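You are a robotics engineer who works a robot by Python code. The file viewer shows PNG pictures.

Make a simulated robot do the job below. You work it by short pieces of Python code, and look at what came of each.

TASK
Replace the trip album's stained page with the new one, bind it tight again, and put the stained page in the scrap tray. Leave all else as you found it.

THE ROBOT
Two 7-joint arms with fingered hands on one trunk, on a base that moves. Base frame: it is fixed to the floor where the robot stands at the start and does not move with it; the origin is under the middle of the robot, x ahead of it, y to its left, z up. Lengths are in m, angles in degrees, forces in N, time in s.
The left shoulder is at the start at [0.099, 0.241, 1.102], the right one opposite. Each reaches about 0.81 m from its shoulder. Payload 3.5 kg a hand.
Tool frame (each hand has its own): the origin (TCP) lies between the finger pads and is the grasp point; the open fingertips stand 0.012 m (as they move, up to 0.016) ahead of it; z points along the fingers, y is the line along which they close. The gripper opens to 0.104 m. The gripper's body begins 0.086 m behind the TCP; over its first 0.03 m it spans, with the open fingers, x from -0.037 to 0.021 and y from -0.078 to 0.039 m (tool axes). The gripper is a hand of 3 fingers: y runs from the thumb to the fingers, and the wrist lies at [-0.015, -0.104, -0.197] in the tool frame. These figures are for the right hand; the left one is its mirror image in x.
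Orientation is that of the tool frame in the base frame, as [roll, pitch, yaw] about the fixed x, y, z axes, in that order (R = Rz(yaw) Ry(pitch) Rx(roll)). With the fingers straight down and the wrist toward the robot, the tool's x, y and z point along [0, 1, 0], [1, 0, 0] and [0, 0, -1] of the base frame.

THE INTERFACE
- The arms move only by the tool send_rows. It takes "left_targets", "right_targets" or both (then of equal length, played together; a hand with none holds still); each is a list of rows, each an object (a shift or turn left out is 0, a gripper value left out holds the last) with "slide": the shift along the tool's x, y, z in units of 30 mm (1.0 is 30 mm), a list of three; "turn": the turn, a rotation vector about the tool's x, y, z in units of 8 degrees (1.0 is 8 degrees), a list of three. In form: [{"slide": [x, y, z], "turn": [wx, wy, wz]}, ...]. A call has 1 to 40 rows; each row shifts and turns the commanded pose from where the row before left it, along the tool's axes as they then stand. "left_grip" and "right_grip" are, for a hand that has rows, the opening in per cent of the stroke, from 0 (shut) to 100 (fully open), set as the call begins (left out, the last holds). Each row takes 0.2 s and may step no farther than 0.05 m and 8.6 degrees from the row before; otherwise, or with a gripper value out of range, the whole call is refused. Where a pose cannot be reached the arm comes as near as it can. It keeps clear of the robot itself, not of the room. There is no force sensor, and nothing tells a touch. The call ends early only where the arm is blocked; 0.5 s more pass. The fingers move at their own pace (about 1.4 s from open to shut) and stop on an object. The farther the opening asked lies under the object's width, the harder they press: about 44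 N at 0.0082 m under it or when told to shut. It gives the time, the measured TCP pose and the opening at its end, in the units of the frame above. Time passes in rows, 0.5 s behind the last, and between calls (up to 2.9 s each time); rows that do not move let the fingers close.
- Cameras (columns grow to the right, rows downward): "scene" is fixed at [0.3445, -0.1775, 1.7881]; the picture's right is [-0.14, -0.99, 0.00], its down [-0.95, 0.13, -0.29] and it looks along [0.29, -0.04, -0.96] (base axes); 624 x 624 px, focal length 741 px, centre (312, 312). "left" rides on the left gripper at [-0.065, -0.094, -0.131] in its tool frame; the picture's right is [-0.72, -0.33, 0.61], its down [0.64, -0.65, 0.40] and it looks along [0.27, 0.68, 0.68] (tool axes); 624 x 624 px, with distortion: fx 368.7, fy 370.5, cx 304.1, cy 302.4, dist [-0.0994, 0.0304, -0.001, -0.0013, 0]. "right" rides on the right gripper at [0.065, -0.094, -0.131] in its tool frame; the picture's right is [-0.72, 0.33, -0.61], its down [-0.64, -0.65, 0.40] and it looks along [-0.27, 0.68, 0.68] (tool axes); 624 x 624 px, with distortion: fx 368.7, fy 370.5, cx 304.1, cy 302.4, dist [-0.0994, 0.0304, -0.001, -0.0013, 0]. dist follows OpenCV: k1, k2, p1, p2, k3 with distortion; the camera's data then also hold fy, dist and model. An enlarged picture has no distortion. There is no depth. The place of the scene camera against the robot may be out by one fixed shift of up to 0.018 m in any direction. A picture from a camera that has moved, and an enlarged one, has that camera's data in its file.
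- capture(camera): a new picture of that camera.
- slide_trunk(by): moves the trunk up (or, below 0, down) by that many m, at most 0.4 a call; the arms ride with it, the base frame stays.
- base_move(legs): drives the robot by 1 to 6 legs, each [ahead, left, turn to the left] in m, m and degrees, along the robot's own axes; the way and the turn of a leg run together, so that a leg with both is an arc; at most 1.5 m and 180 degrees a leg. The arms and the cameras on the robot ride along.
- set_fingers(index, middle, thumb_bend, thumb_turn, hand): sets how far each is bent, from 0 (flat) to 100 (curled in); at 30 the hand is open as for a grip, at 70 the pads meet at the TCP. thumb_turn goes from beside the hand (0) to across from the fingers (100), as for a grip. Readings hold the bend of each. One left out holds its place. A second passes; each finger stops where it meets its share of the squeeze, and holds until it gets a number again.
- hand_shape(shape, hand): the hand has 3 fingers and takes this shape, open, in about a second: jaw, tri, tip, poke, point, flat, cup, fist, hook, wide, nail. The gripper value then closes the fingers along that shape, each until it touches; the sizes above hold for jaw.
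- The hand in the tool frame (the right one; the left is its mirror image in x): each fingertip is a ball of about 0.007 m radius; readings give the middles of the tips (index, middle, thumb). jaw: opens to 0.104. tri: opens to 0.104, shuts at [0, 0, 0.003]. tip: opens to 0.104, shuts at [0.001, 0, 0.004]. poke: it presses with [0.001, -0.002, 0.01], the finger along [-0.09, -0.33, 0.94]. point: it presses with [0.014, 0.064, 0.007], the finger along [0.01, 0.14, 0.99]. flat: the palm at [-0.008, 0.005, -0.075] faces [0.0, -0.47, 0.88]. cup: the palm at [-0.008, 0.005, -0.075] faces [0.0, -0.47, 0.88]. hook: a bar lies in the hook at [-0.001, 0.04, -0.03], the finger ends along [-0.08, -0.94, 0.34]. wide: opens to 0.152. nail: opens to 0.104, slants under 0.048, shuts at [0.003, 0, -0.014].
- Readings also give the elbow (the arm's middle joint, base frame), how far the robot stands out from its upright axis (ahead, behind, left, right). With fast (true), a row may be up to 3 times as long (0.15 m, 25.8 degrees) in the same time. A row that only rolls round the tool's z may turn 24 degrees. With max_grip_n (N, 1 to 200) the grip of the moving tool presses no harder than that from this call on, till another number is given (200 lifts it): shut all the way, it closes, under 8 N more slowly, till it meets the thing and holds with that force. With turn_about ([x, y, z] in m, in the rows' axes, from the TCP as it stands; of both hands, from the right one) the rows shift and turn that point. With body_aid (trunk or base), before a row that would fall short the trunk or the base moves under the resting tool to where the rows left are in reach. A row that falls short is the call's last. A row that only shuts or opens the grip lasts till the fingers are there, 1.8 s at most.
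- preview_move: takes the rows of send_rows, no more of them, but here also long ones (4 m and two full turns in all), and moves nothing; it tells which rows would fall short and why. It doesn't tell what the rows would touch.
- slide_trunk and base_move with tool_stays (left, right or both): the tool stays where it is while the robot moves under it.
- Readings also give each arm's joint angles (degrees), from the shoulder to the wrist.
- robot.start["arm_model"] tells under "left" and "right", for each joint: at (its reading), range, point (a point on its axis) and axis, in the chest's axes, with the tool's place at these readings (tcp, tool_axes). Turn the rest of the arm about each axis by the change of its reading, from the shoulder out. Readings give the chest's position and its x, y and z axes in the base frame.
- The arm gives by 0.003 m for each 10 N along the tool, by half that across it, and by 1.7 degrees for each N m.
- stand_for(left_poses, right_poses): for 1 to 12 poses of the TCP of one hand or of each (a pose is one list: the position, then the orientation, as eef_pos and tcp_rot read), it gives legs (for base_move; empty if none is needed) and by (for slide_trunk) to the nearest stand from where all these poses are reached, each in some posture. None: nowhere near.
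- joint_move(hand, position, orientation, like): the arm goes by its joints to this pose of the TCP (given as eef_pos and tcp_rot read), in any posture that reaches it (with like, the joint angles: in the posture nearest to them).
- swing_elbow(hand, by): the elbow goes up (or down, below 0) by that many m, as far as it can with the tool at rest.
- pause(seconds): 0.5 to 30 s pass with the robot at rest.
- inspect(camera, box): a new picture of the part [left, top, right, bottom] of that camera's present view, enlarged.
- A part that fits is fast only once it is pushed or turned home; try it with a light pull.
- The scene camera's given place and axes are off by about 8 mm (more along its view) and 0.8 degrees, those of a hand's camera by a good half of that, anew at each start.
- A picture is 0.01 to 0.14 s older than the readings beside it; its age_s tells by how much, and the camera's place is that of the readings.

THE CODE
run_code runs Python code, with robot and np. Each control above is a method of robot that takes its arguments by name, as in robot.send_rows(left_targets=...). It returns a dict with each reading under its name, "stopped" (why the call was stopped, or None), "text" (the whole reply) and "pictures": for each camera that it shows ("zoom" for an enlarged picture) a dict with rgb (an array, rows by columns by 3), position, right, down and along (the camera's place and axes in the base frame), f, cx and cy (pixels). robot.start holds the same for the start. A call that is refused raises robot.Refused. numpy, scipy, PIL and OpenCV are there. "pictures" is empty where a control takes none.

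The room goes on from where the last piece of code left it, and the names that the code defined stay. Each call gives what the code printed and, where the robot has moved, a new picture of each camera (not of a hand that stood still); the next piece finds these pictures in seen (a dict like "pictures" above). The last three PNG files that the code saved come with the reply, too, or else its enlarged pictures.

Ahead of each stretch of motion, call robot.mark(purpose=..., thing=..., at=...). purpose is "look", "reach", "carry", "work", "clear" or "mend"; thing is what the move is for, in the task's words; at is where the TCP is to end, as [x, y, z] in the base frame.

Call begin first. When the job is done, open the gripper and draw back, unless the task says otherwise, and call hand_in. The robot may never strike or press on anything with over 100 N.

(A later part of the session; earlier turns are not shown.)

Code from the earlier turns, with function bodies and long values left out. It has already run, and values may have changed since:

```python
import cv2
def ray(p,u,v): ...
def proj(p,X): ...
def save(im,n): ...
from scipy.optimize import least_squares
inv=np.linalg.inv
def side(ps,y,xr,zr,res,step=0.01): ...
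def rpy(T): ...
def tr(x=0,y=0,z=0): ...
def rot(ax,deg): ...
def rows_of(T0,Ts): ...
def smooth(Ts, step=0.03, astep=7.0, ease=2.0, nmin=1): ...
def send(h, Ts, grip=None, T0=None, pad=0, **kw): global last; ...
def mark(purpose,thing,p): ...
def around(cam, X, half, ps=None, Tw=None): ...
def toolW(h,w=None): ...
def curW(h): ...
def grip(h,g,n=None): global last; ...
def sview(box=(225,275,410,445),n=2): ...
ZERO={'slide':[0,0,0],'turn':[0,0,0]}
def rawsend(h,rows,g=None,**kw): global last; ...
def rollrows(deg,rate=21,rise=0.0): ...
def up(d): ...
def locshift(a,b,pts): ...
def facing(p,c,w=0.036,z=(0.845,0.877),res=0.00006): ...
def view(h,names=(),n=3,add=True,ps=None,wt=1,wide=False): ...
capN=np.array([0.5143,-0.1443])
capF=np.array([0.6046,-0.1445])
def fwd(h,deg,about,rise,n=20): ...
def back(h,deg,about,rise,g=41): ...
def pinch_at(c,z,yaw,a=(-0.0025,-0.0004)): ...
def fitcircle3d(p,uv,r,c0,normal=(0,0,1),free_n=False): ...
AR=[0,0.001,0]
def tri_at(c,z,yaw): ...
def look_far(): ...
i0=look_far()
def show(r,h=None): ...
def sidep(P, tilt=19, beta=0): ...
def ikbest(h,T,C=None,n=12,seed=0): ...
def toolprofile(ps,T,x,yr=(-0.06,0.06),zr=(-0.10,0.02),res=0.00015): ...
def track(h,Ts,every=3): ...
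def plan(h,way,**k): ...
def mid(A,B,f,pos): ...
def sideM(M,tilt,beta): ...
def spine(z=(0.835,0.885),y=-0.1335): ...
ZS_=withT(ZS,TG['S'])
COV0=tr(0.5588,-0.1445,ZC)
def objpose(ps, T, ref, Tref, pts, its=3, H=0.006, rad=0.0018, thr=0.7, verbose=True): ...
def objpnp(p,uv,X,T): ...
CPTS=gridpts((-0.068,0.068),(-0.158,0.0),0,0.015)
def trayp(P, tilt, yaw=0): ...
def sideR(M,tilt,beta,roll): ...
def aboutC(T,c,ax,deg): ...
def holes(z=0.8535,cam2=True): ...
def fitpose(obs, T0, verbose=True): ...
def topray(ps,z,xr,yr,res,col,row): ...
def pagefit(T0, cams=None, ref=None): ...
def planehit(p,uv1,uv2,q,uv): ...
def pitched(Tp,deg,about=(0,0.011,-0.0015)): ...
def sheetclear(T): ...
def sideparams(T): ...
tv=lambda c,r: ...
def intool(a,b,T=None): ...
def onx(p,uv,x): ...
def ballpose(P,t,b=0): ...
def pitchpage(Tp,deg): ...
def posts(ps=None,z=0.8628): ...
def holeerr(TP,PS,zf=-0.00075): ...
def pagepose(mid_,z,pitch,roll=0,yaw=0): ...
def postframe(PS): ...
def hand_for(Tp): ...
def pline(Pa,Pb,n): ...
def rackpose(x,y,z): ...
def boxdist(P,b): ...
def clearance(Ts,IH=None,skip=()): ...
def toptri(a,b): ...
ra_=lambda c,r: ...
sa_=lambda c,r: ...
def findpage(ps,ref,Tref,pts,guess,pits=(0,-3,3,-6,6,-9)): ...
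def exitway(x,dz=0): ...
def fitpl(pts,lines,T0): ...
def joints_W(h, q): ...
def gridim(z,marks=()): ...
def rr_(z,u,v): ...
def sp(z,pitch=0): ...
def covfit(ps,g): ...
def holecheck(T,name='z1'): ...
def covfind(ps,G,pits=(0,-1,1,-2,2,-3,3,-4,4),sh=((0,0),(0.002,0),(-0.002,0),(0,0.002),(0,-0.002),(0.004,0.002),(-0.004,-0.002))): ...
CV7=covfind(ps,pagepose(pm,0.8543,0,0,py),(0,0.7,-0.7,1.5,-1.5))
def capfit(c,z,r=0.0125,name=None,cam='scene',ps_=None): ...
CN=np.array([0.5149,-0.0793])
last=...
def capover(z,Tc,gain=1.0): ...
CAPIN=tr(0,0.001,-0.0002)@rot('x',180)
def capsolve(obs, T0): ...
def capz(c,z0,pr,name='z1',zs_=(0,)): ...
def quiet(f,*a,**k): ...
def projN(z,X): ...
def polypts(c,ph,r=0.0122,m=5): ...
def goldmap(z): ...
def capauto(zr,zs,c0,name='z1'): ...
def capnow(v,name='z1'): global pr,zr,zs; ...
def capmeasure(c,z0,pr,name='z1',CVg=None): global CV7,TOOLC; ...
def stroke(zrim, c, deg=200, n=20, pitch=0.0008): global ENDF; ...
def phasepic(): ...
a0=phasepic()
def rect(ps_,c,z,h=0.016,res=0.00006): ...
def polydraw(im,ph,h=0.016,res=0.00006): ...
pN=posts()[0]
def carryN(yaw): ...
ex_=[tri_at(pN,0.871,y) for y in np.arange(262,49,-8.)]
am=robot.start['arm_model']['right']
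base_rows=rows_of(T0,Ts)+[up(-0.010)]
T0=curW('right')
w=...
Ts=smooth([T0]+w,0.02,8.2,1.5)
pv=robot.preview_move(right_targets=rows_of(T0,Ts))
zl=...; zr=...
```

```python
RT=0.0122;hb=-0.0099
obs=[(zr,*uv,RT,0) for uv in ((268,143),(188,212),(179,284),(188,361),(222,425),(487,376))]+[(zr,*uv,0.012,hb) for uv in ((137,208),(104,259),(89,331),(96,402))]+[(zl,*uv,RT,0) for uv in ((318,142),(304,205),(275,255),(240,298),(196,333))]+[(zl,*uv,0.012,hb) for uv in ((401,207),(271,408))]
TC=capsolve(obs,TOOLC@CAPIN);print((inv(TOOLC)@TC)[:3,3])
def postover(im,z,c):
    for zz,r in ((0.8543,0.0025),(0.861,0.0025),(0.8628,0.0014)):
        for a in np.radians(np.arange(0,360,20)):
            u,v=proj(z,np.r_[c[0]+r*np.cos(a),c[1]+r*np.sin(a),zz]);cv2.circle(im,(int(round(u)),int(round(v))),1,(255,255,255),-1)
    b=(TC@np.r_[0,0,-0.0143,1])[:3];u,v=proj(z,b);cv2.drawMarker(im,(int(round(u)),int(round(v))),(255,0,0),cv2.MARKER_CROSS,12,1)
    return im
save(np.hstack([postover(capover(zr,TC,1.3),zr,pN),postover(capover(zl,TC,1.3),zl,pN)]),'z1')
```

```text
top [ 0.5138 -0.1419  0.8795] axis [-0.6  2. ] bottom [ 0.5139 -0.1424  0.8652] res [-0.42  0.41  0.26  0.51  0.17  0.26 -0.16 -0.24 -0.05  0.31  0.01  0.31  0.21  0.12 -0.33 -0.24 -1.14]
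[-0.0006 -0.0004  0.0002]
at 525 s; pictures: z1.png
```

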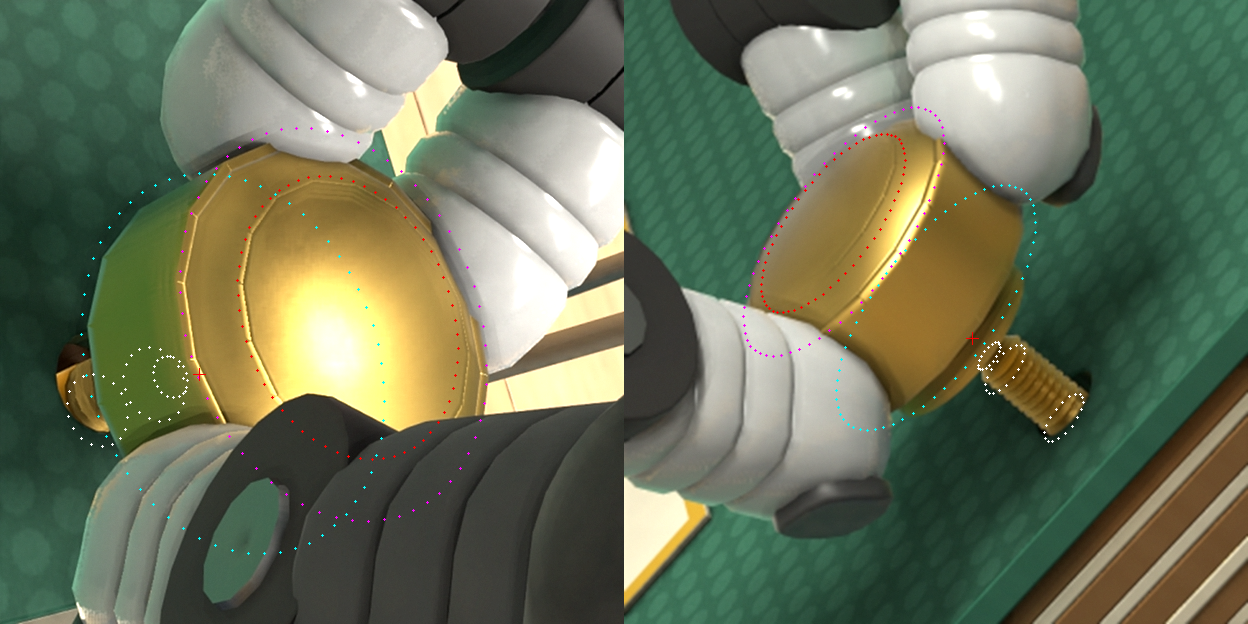

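```python
obs=[(zr,*uv,RT,0) for uv in ((268,143),(188,212),(179,284),(188,361),(222,425),(487,376),(352,160),(392,178))]+[(zr,*uv,0.012,hb) for uv in ((137,208),(104,259),(89,331),(96,402))]+[(zl,*uv,RT,0) for uv in ((318,142),(304,205),(275,255),(240,298),(196,333),(127,283))]+[(zl,*uv,0.012,hb) for uv in ((401,207),)]
TC=capsolve(obs,TOOLC@CAPIN);print((inv(TOOLC)@TC)[:3,3])
# post: a vertical cylinder, tangent rays
def postfit(rays,c0,r=0.0025):
    def f(v):
        out=[]
        for z,u,w in rays:
            o,d=ray(z,u,w);n=np.array([d[1],-d[0]]);n/=np.linalg.norm(n);out.append((abs((v-o[:2])@n)-r)*1e3)
        return np.r_[out,(v-c0)*10]
    s=least_squares(f,np.array(c0),x_scale=1e-3);print('post',s.x.round(4),s.fun.round(2));return s.x
pN2=postfit([(zl,400,341),(zl,455,384),(zl,368,385),(zl,420,430),(zr,75,364),(zr,104,432)],pN)
save(np.hstack([postover(capover(zr,TC,1.5),zr,pN2),postover(capover(zl,TC,1.3),zl,pN2)]),'z1')
```

```text
top [ 0.514  -0.1414  0.8794] axis [-1.6  0.7] bottom [ 0.5144 -0.1416  0.8651] res [ 0.02  0.45  0.17  0.35 -0.07  0.47 -0.48  0.1   0.23 -0.15 -0.23 -0.04 -0.03  0.13  0.15  0.14 -0.38  0.2   0.1 ]
[-0.0008 -0.0009  0.0002]
post [ 0.514 -0.144] [-0.15  0.02 -0.15  0.02  0.    0.   -0.   -0.01]
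at 525 s; pictures: z1.png
```

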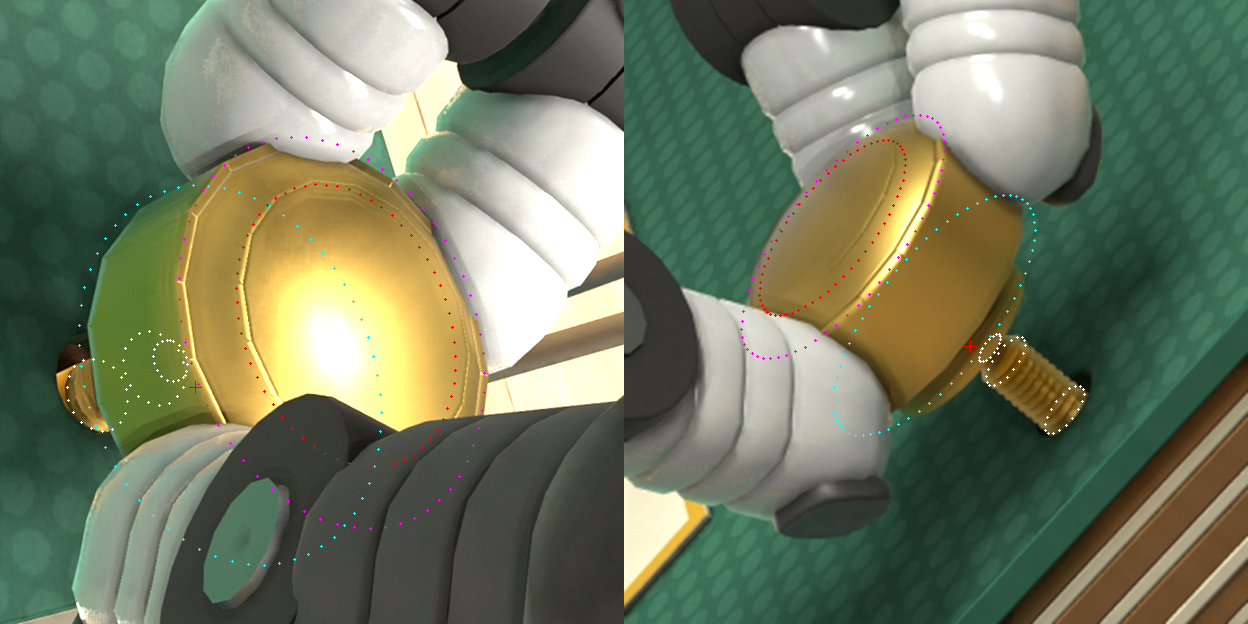

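```python
d=np.array([-0.0004,-0.0024,0]);Tr=TOOLC.copy();CI=inv(Tr)@TC
Ts=[tr(*(d*0.7))@Tr,tr(*(d+[0,0,-0.001]))@Tr,tr(*(d+[0,0,-0.003]))@Tr,tr(*(d+[0,0,-0.0055]))@Tr,tr(*(d+[0,0,-0.0075]))@Tr]
mark('carry','near screw cap',Ts[-1])
send('right',Ts,T0=Tr)
pr=view('right');(zr,zs,pr2),s=quiet(capmeasure,pN2,0.873,pr);print(s,TOOLC[:3,3],(TOOLC@CI)[:3,3])
pl=view('left',add=False);zl=around('left',np.r_[pN,0.868],22,pl)
TC=TOOLC@CI
save(np.hstack([postover(capover(zr,TC,1.5),zr,pN2),postover(capover(zl,TC,1.3),zl,pN2)]),'z1')
```

```text
right W [ 0.5145 -0.146   0.8714] [-179.95   -0.06  -45.3 ] w 0.0148 tri [66.0, 66.0, 62.0, 100.0] q [110.1, 13.7, -106.8, 100.8, 117.8, -102.9, -140.8] 
   tips [[0.0086, 0.0127, 0.0039], [-0.0098, 0.0111, 0.004], [0.0001, -0.0168, 0.0028]]
t 526.0 stopped None chest [0.2143, -0.0394, 1.1068]
right pts 0 31 med 1.04 max 2.59 mrad vs guess: deg [ 0.02  0.04 -0.08] mm [-0.6  0.9  1.1]
tool by camera [ 0.5138 -0.1451  0.8726] [-179.96    0.01  -45.26]
scene no good fit | right obj pts 74 med 0.22 [ 0.5593 -0.1448  0.8544] [-0.04  0.04 -0.03]
 [ 0.5134 -0.1451  0.8728] [ 0.5135 -0.1439  0.8726]
left pts 0 36 med 0.26 max 1.15 mrad vs guess: deg [0.02 0.01 0.08] mm [ 1.7 -0.4  0.1]
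at 526 s; pictures: scene, right, z1.png
```

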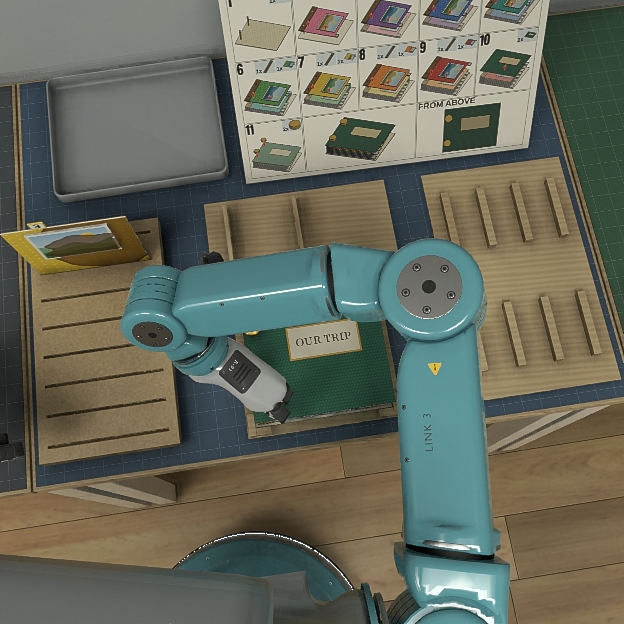

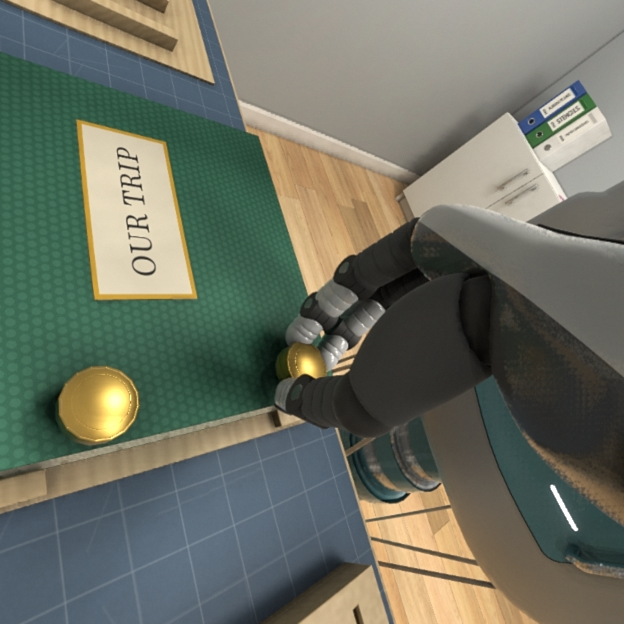

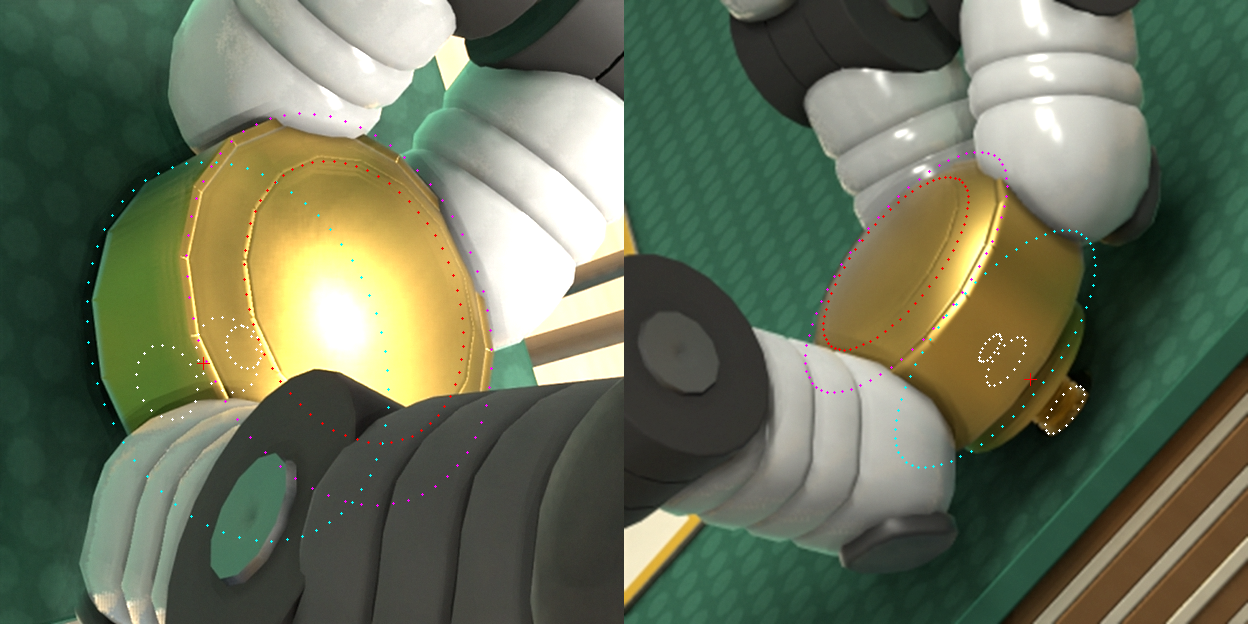

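```python
def gappic():
    pl_,s=quiet(view,'left',add=False)
    z=around('left',np.r_[0.514,-0.144,0.860],16,pl_)
    return side([z],-0.144,(0.496,0.532),(0.848,0.878),0.00007,0.005)
g0=gappic()
mark('work','near screw cap',tri_at(pN2,0.872,140))
AB=[-0.0008,-0.0009,0]
rawsend('right',rollrows(-175,rise=-0.0011),turn_about=AB)
print(last['right_fingertips'],last['right_width'])
if not last['stopped']:
    T=curW('right');e=T[:3,:3]@(np.array(AB)-np.array(AR))
    r0={'slide':[float(v) for v in (np.array(AB)-np.array(AR))/0.03],'turn':[0,0,0]}
    rawsend('right',[ZERO,r0]+rollrows(175,rise=0.0003),41,turn_about=AR)
pr=view('right');(zr,zs,pr2),s=quiet(capmeasure,pN2,0.872,pr);print(s,TOOLC[:3,3],(TOOLC@np.r_[AR,1])[:3])
g1=gappic();save(np.hstack([g0,g1]),'z1');save(capover(zr,tr(*pN2,0.872)),'z2')
```

```text
right W [ 0.5137 -0.1421  0.8715] [179.35   0.02 139.75] w 0.0139 tri [66.0, 66.0, 62.0, 100.0] q [115.1, 51.9, -115.6, 143.2, 50.2, -48.6, 55.8] 
   tips [[0.0077, 0.0123, 0.0043], [-0.0086, 0.0121, 0.0041], [-0.0019, -0.0166, 0.002]]
t 528.6 stopped None chest [0.2139, -0.0393, 1.107]
[[0.0077, 0.0123, 0.0043], [-0.0086, 0.0121, 0.0041], [-0.0019, -0.0166, 0.002]] 0.0139
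right W [ 0.5154 -0.1424  0.871 ] [-179.75   -0.04  -44.89] w 0.0426 tri [54.0, 54.0, 53.0, 100.0] q [109.4, 13.5, -106.3, 100.5, 116.9, -103.2, -140.8] 
   tips [[0.0086, 0.0287, 0.0043], [-0.0089, 0.028, 0.0036], [-0.0006, -0.0299, 0.0032]]
t 532.8 stopped None chest [0.2142, -0.0393, 1.108]
right pts 0 31 med 0.93 max 2.51 mrad vs guess: deg [ 0.01  0.01 -0.07] mm [-0.7 -1.  -0.3]
tool by camera [ 0.5146 -0.1435  0.8708] [-179.75    0.01  -44.84]
scene no good fit | right obj pts 78 med 0.23 [ 0.558  -0.1449  0.8544] [-0.03  0.    0.  ]
 [ 0.5155 -0.1433  0.871 ] [ 0.5148 -0.144   0.871 ]
at 533 s; pictures: scene, right, z1.png, z2.png
```

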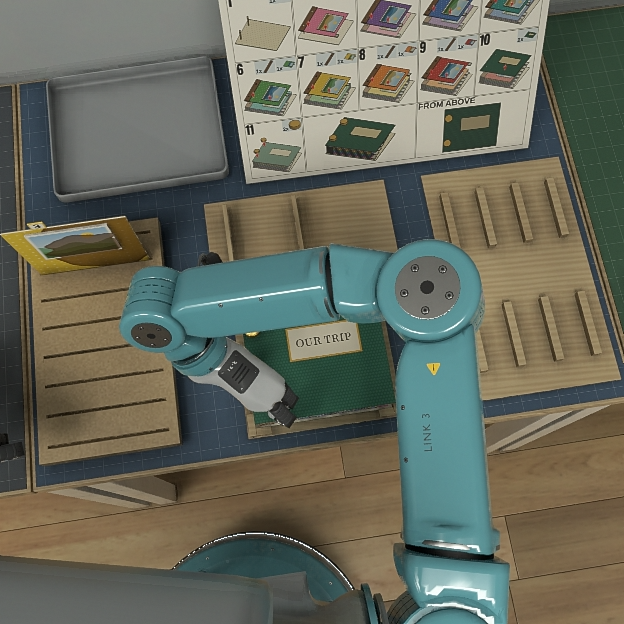

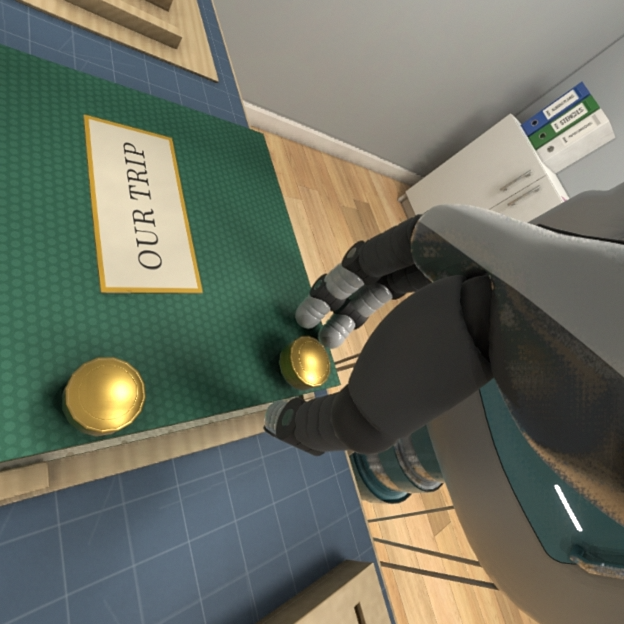

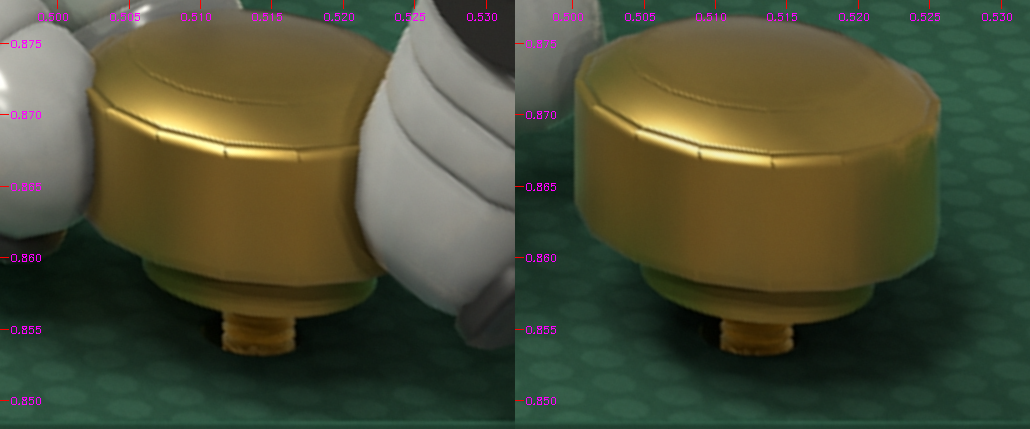

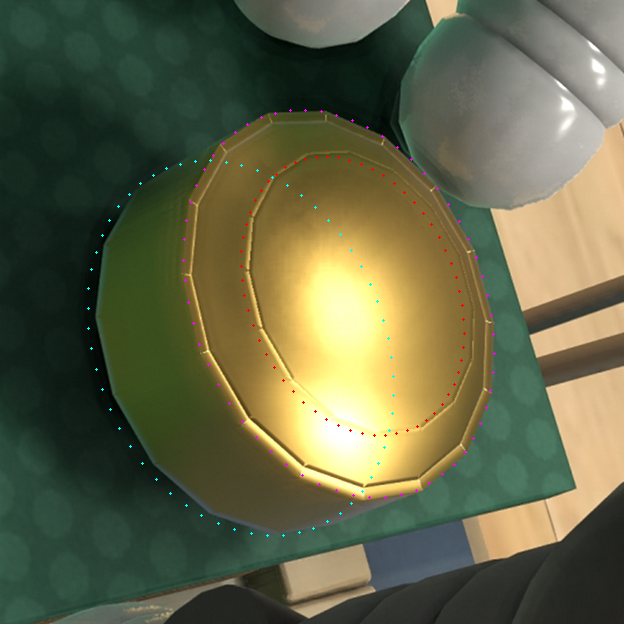

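```python
for k in ('i0','i1','p0','q0','p1','p2','p7','q4','e0','e1','e2','pa','pb'):
    v=globals().get(k);print(k,type(v).__name__, v['position'].round(3) if isinstance(v,dict) else getattr(v,'shape',None))
ims=[]
for k,c in (('p0',capN),('q0',capF)):
    v=globals()[k]
    if isinstance(v,dict): ims.append(facing(v,c,z=(0.847,0.879)))
if isinstance(i0,np.ndarray): ims.append(i0)
print([i.shape for i in ims],capN,capF)
save(np.hstack([i[:533] for i in ims]),'z1')
```

```text
i0 ndarray (534, 600, 3)
i1 ndarray (534, 600, 3)
p0 dict [ 0.678 -0.388  0.996]
q0 dict [ 0.441 -0.397  0.987]
p1 dict [ 0.668 -0.442  0.969]
p2 dict [ 0.441 -0.397  0.987]
p7 dict [ 0.441 -0.397  0.987]
q4 dict [ 0.441 -0.397  0.987]
e0 dict [0.445 0.13  0.988]
e1 dict [0.445 0.13  0.988]
e2 dict [0.445 0.13  0.988]
pa dict [ 0.478 -0.027  1.   ]
pb dict [ 0.478 -0.027  1.   ]
[(534, 600, 3), (534, 600, 3), (534, 600, 3)] [ 0.5143 -0.1443] [ 0.6046 -0.1445]
at 533 s; pictures: z1.png
```

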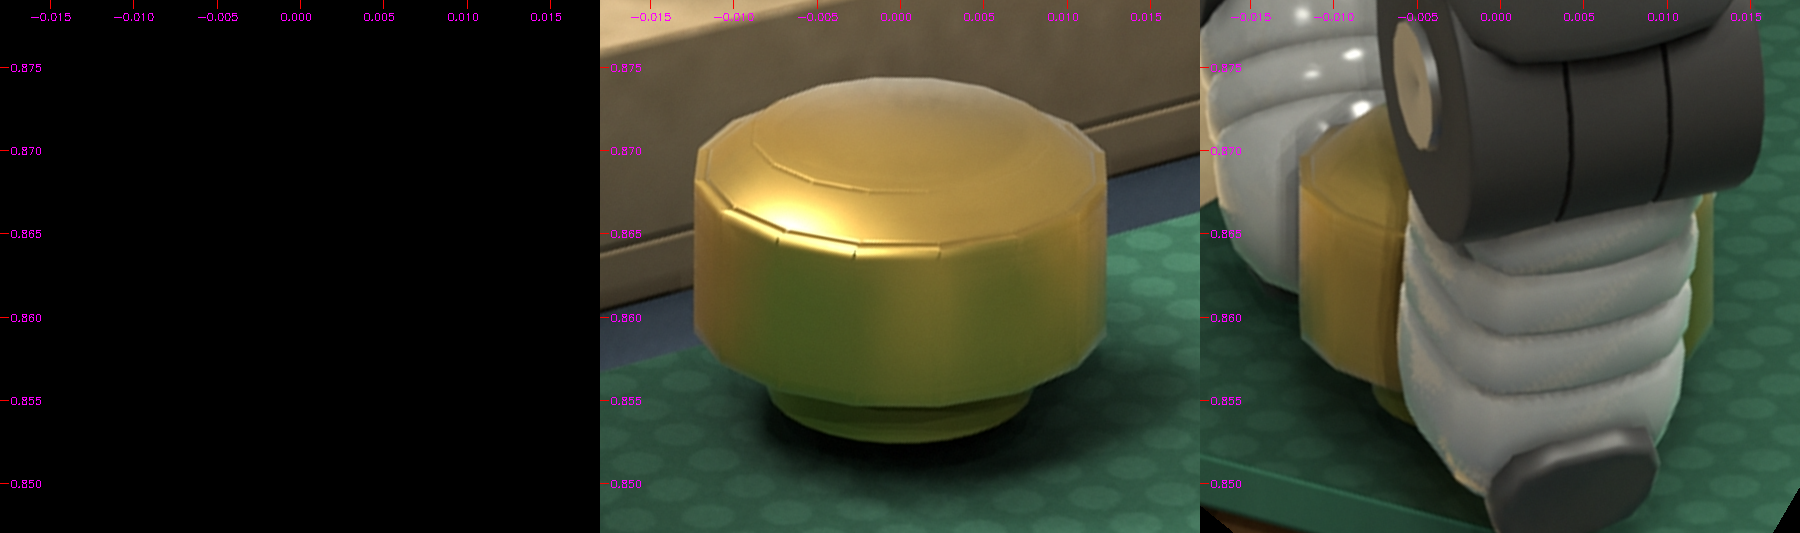

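```python
def strokeN(zrim,deg=175,n=20):
    global ENDF
    dz=deg/360*0.0008
    fwd('right',-deg,AR,-(dz+0.0002),n)
    if last['stopped']: return False
    T=curW('right');P=(T@np.r_[AR,1])[:3];e=np.r_[0.5138,-0.1435,zrim-dz+0.0002]-P
    e[:2]=np.clip(e[:2]*0.4,-0.001,0.001);e[2]=np.clip(e[2],-0.001,0.003)
    ENDF=dict(T=T,tips=last['right_fingertips'],w=last['right_width'])
    r0={'slide':[float(v) for v in T[:3,:3].T@np.r_[e[:2],0]/0.03],'turn':[0,0,0]}
    rawsend('right',[r0]+rollrows(deg,rise=e[2]),41,turn_about=AR)
    return not last['stopped']
QUIET=True;GP=[g1];zr_=0.8719
mark('work','near screw cap',tri_at(pN2,0.870,140))
for k in range(6):
    ok=strokeN(zr_);zr_-=0.00039
    T=curW('right');print(k,ok,'end',(ENDF['T']@np.r_[AR,1])[:3].round(4),rpy(ENDF['T']).round(1),ENDF['tips'],ENDF['w'],'| back',(T@np.r_[AR,1])[:3].round(4),rpy(T).round(1))
    if not ok: break
    GP.append(gappic())
    if ENDF['w']<0.0115 or abs(ENDF['tips'][2][0])>0.005: break
QUIET=False
G2=[g[100:400,40:480] for g in GP]
while len(G2)%4: G2.append(G2[0]*0)
save(np.vstack([np.hstack(G2[i:i+4]) for i in range(0,len(G2),4)]),'z1');save(GP[-1],'z2')
```

```text
0 True end [ 0.5145 -0.1441  0.8704] [179.8  -0.2 139.9] [[0.0088, 0.0149, 0.0034], [-0.0095, 0.0151, 0.0033], [-0.0009, -0.0154, 0.0016]] 0.0177 | back [ 0.5135 -0.1427  0.8713] [-180.     0.1  -44.8]
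1 True end [ 0.5159 -0.1421  0.8706] [179.6  -0.2 140.1] [[0.009, 0.0139, 0.0036], [-0.0097, 0.0124, 0.0026], [-0.0024, -0.017, 0.0029]] 0.013 | back [ 0.5131 -0.145   0.8715] [-179.8    0.1  -45. ]
2 True end [ 0.5146 -0.1443  0.8701] [179.6  -0.2 139.9] [[0.0092, 0.0139, 0.0032], [-0.0077, 0.0133, 0.0046], [-0.0005, -0.0168, 0.0019]] 0.0173 | back [ 0.5126 -0.1436  0.8696] [-179.9    0.   -45.1]
3 True end [ 0.5143 -0.1445  0.8706] [179.9  -0.4 139.5] [[0.0078, 0.0136, 0.0042], [-0.009, 0.0151, 0.0033], [-0.0017, -0.0166, 0.0023]] 0.016 | back [ 0.5124 -0.1429  0.8713] [-179.7   -0.   -45.1]
4 True end [ 0.515  -0.1433  0.8708] [179.6  -0.2 139.6] [[0.0092, 0.0142, 0.0039], [-0.0096, 0.013, 0.003], [-0.0006, -0.0157, 0.0018]] 0.0175 | back [ 0.5111 -0.1431  0.8687] [-179.8    0.1  -44.8]
5 True end [ 0.515  -0.1451  0.8669] [-180.     0.1  139.7] [[0.008, 0.0153, 0.0034], [-0.0098, 0.0126, 0.0032], [-0.0015, -0.0155, 0.0032]] 0.0153 | back [ 0.5119 -0.1425  0.8709] [-179.8   -0.   -44.9]
at 582 s; pictures: scene, z1.png, z2.png
```

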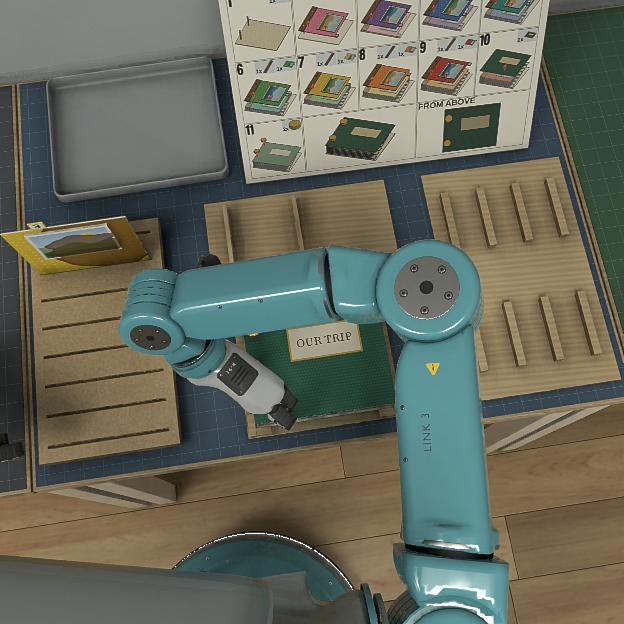

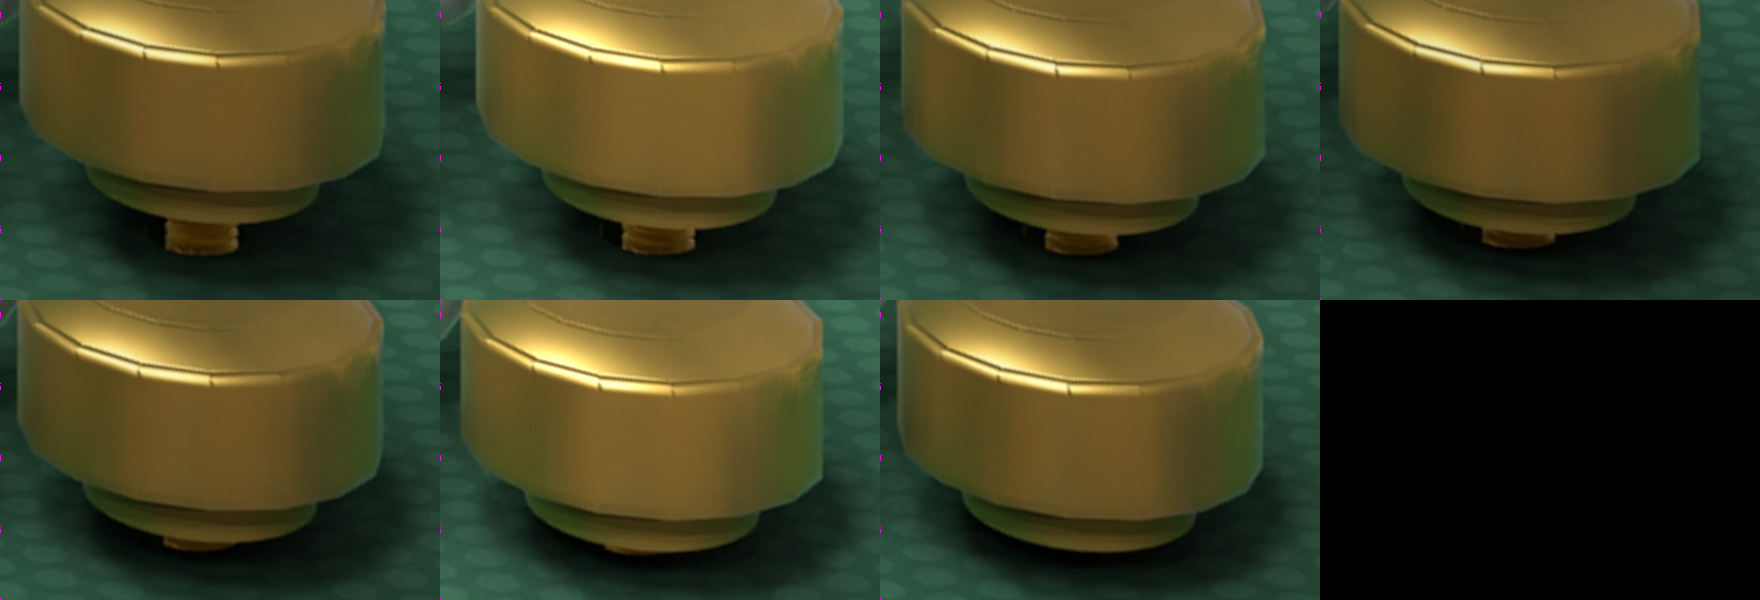

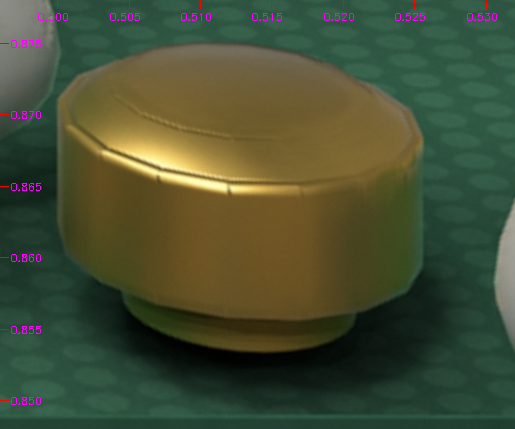

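```python
QUIET=True
mark('work','near screw cap',tri_at(pN2,0.869,140))
ok=strokeN(0.8695);T=curW('right');print(ok,'end',(ENDF['T']@np.r_[AR,1])[:3].round(4),rpy(ENDF['T']).round(1),ENDF['tips'],ENDF['w'],'| back',(T@np.r_[AR,1])[:3].round(4),rpy(T).round(1))
GP.append(gappic())
pr,s=quiet(view,'right');(zr,zs,pr2),s=quiet(capmeasure,pN2,0.869,pr);print(s,(TOOLC@np.r_[AR,1])[:3])
QUIET=False
save(np.hstack(GP[-2:]),'z1');save(zr['rgb'],'z2')
```

```text
True end [ 0.5169 -0.1446  0.87  ] [179.8   0.4 139.8] [[0.0086, 0.0151, 0.0038], [-0.0097, 0.0124, 0.0027], [-0.0007, -0.0152, 0.0018]] 0.0155 | back [ 0.5102 -0.1414  0.8685] [-180.     0.1  -44.8]
scene no good fit | right obj pts 71 med 0.16 [ 0.558  -0.145   0.8545] [0.01 0.02 0.24]
 [ 0.5113 -0.1419  0.8686]
at 590 s; pictures: scene, z1.png, z2.png
```

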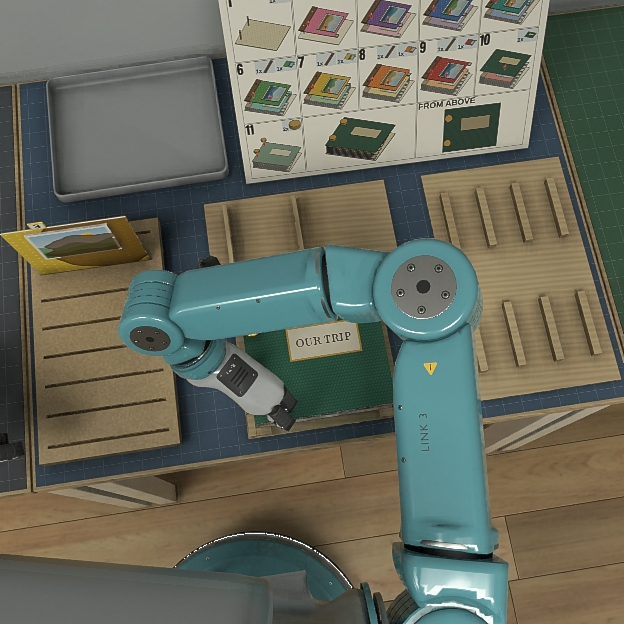

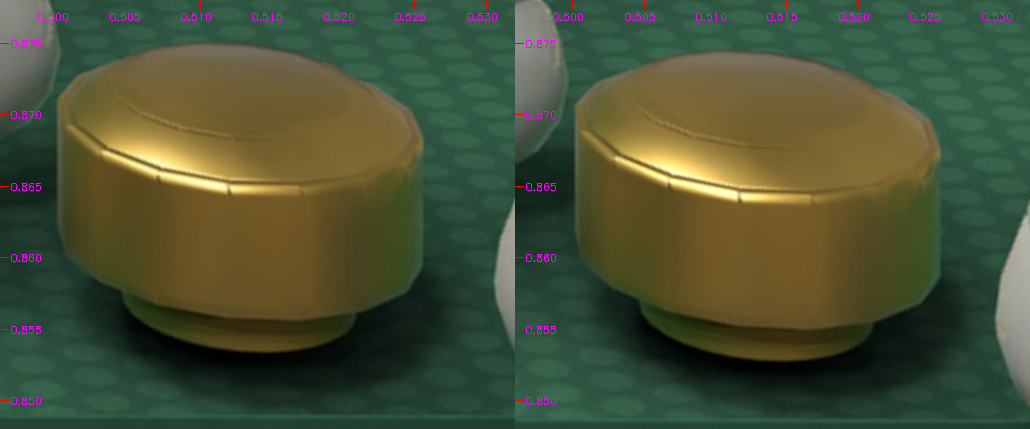

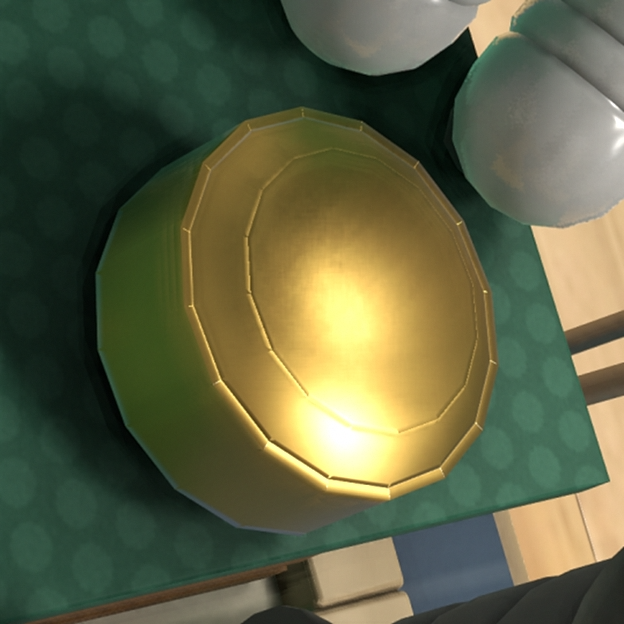

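```python
QUIET=True
mark('work','near screw cap',tri_at(pN2,0.869,200))
send('right',smooth([TOOLC,tri_at([0.5139,-0.1440],0.8693,315)],0.002,2,0),T0=TOOLC)
grip('right',0,32);PP=[phasepic()];t0=np.array(last['right_fingertips']);print(t0.tolist())
tot=0
for k in range(5):
    rawsend('right',rollrows(-35,rate=12,rise=-0.0001),turn_about=AR);tot+=35
    t=np.array(last['right_fingertips']);PP.append(phasepic());dev=np.abs(t-t0)[:,:2].max();print(tot,t.tolist(),last['right_width'],'dev %.1f'%(dev*1e3))
    if dev>0.0045 or last['stopped']: break
QUIET=False
P2=[cv2.resize(p,(416,416)) for p in PP]
while len(P2)%3: P2.append(P2[0]*0)
save(np.vstack([np.hstack(P2[i:i+3]) for i in range(0,len(P2),3)]),'z1')
```

```text
[[0.0096, 0.0152, 0.0039], [-0.0104, 0.0113, 0.0042], [-0.0001, -0.0159, 0.0021]]
35 [[0.0096, 0.0152, 0.0039], [-0.0104, 0.0113, 0.0042], [-0.0001, -0.0159, 0.0021]] 0.0142 dev 0.0
70 [[0.009, 0.0138, 0.0025], [-0.0098, 0.0136, 0.0034], [-0.0025, -0.0156, 0.0024]] 0.0149 dev 2.4
105 [[0.0076, 0.0126, 0.0032], [-0.0035, 0.0124, 0.0034], [-0.0064, -0.0156, 0.0024]] 0.0127 dev 6.9
at 597 s; pictures: scene, right, z1.png
```

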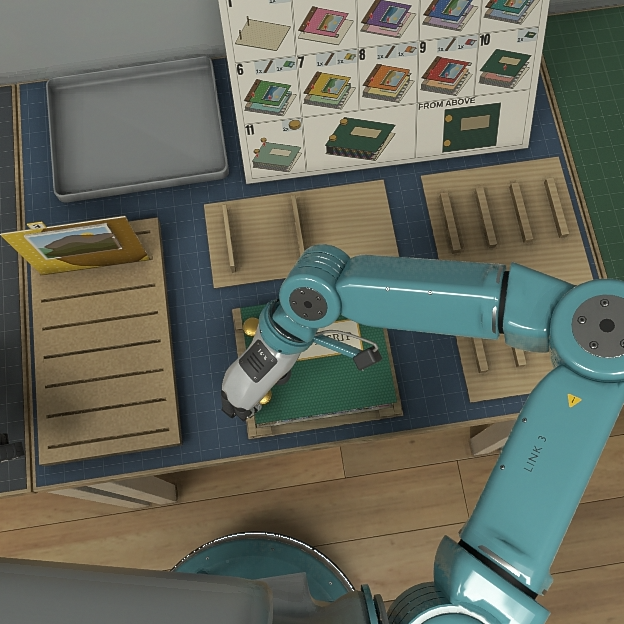

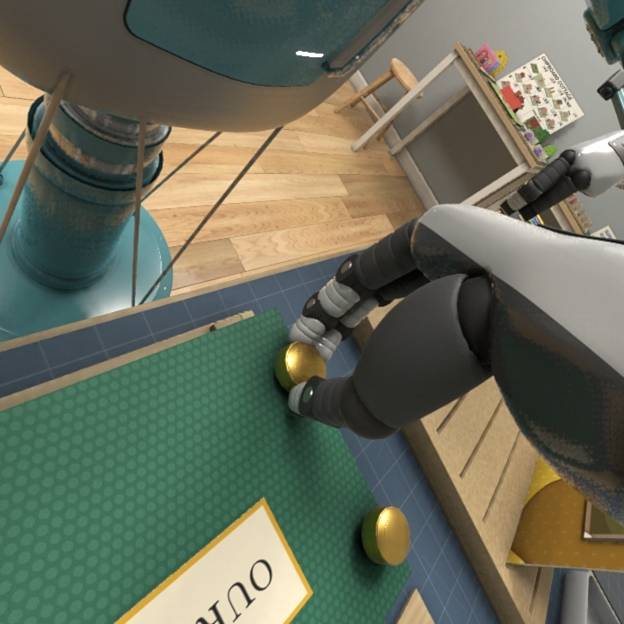

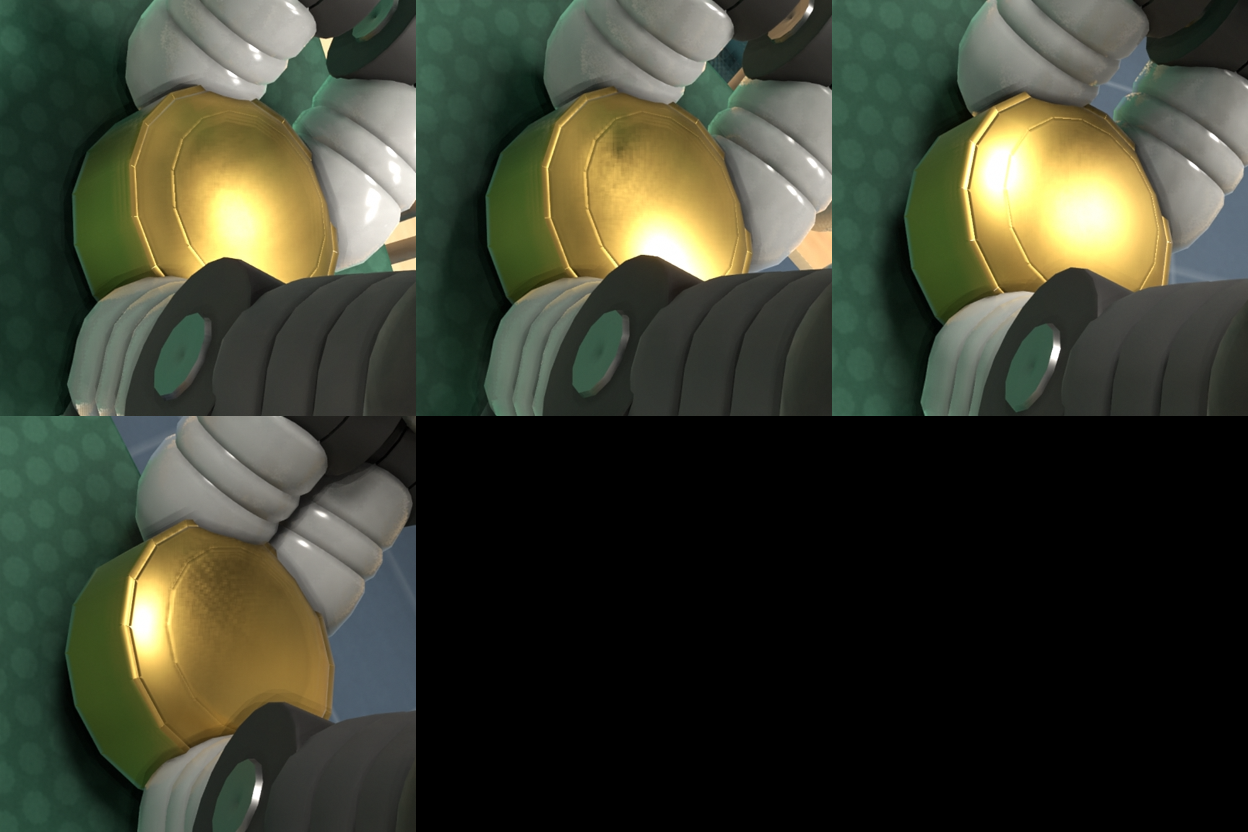

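```python
grip('right',41,20)
vN=capnow(np.r_[0.5139,-0.144,0.8697,0],'z2');print('rim over cover %.2f'%((vN[2]-CV7[2,3])*1e3),(TOOLC@np.r_[AR,1])[:3],rpy(TOOLC))
GP.append(gappic());save(np.hstack(GP[-2:]),'z1')
```

```text
right W [ 0.5135 -0.1451  0.8687] [-179.79    0.02 -149.97] w 0.0435 tri [54.0, 53.0, 54.0, 100.0] q [112.5, 43.4, -112.1, 115.0, 125.4, -53.3, -67.1] 
   tips [[0.0081, 0.0284, 0.0029], [-0.0086, 0.0294, 0.0041], [0.0006, -0.0306, 0.0036]]
t 599.4 stopped None chest [0.2142, -0.0398, 1.1103]
scene no good fit | right obj pts 34 med 0.24 [ 0.558  -0.1463  0.855 ] [-0.37  0.03  0.27]
cap [ 0.5141 -0.1454  0.8713] phase 16.1 res 2.99 px (62, 9)
rim over cover 16.73 [ 0.514  -0.1426  0.8701] [ 179.8889    0.1268 -150.1557]
at 599 s; pictures: scene, right, z2.png, z1.png
```

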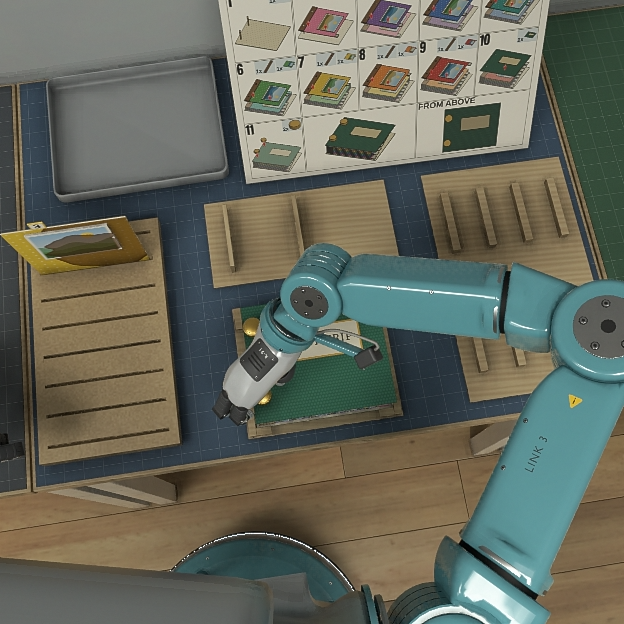

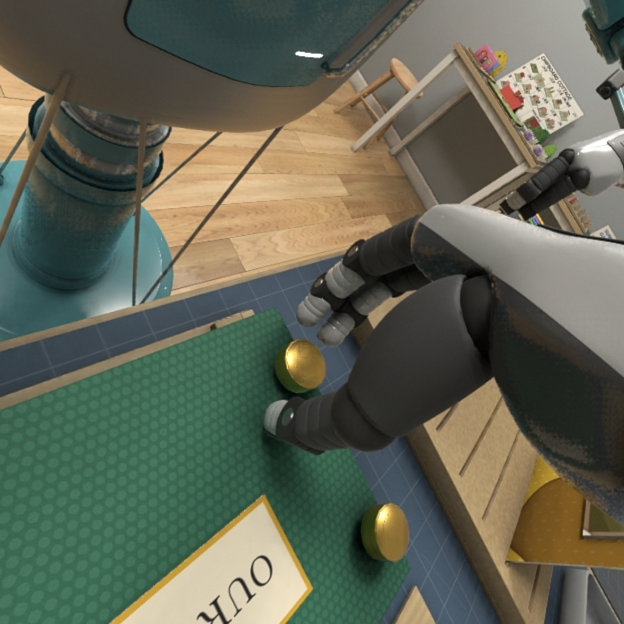

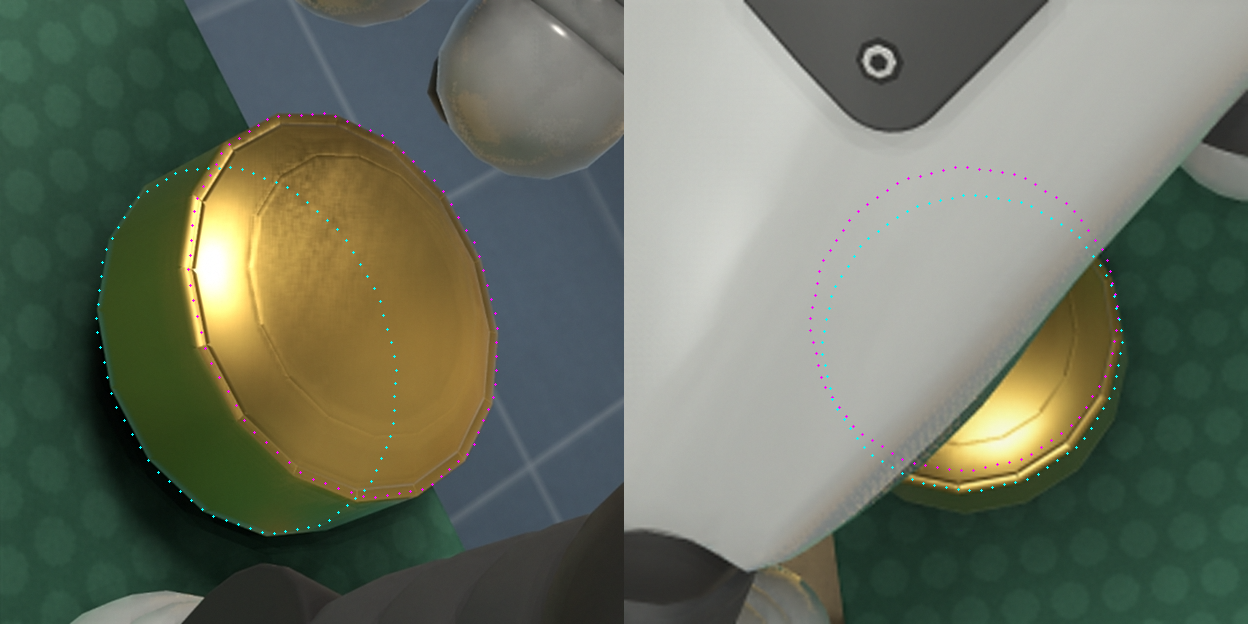

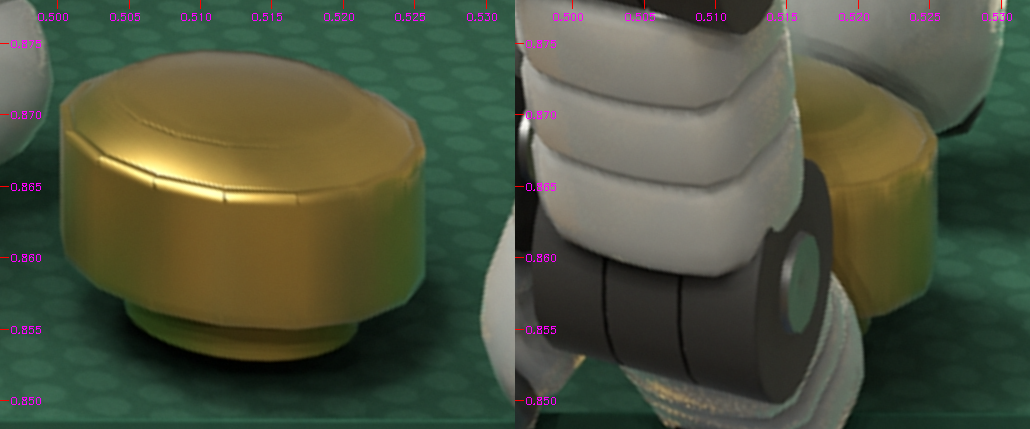

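```python
T=curW('right')
mark('work','near screw cap',tri_at([0.5128,-0.1456],0.869,185))
send('right',[tr(-0.0003,-0.0014,0.0003)@T],T0=T)
grip('right',0,36);a0=phasepic()
rawsend('right',rollrows(-24,rate=6),turn_about=AR);a1=phasepic()
grip('right',41,20)
ps=sview((215,265,425,440),2)
T,s=quiet(objpose,ps,tr(-0.0009,-0.0012,0)@CV7@rot('z',0.3),ZS_,COV0,CPTS);print(s)
vN2=capnow(np.r_[0.5130,-0.1455,0.8697,0],'z2');save(np.hstack([a0,a1]),'z1')
```

```text
right W [ 0.5135 -0.1453  0.8694] [-179.84    0.11 -150.01] w 0.0435 tri [54.0, 53.0, 54.0, 100.0] q [112.4, 43.6, -112.1, 115.1, 125.3, -53.4, -67.2] 
   tips [[0.0081, 0.0284, 0.0029], [-0.0086, 0.0294, 0.0041], [0.0006, -0.0306, 0.0036]]
t 600.0 stopped None chest [0.2142, -0.0398, 1.1103]
right W [ 0.5134 -0.1452  0.8686] [-179.84   -0.01 -150.27] w 0.0105 tri [66.0, 63.0, 64.0, 100.0] q [112.4, 43.6, -112.1, 115.2, 125.3, -53.2, -67.0] 
   tips [[0.0123, 0.0109, 0.0045], [-0.0042, 0.0162, 0.0038], [0.0011, -0.0156, 0.0031]]
t 601.9 stopped None chest [0.2142, -0.0397, 1.1103]
right W [ 0.5167 -0.1458  0.8704] [ 179.96    0.3  -173.98] w 0.0092 tri [66.0, 64.0, 64.0, 100.0] q [120.0, 48.8, -120.5, 125.3, 112.6, -36.9, -38.0] 
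   tips [[0.014, 0.0093, 0.0036], [-0.0077, 0.015, 0.0044], [-0.002, -0.0143, 0.0019]]
t 603.6 stopped None chest [0.2151, -0.0402, 1.1083]
right W [ 0.5132 -0.146   0.8696] [ 179.92    0.26 -174.09] w 0.0437 tri [53.0, 53.0, 53.0, 100.0] q [122.1, 48.0, -122.9, 125.7, 113.7, -35.3, -38.4] 
   tips [[0.0094, 0.0284, 0.0041], [-0.0086, 0.029, 0.0037], [-0.0001, -0.0294, 0.0029]]
t 605.4 stopped None chest [0.2147, -0.0402, 1.1081]
obj pts 27 med 0.05 [ 0.5578 -0.1457  0.8552] [0.19 0.25 0.12]

scene no good fit | right obj pts 35 med 0.16 [ 0.5578 -0.1459  0.8546] [-0.15  0.    0.14]
cap [ 0.5131 -0.1456  0.8718] phase 14.1 res 2.89 px (54, 9)
at 605 s; pictures: scene, right, z2.png, z1.png
```

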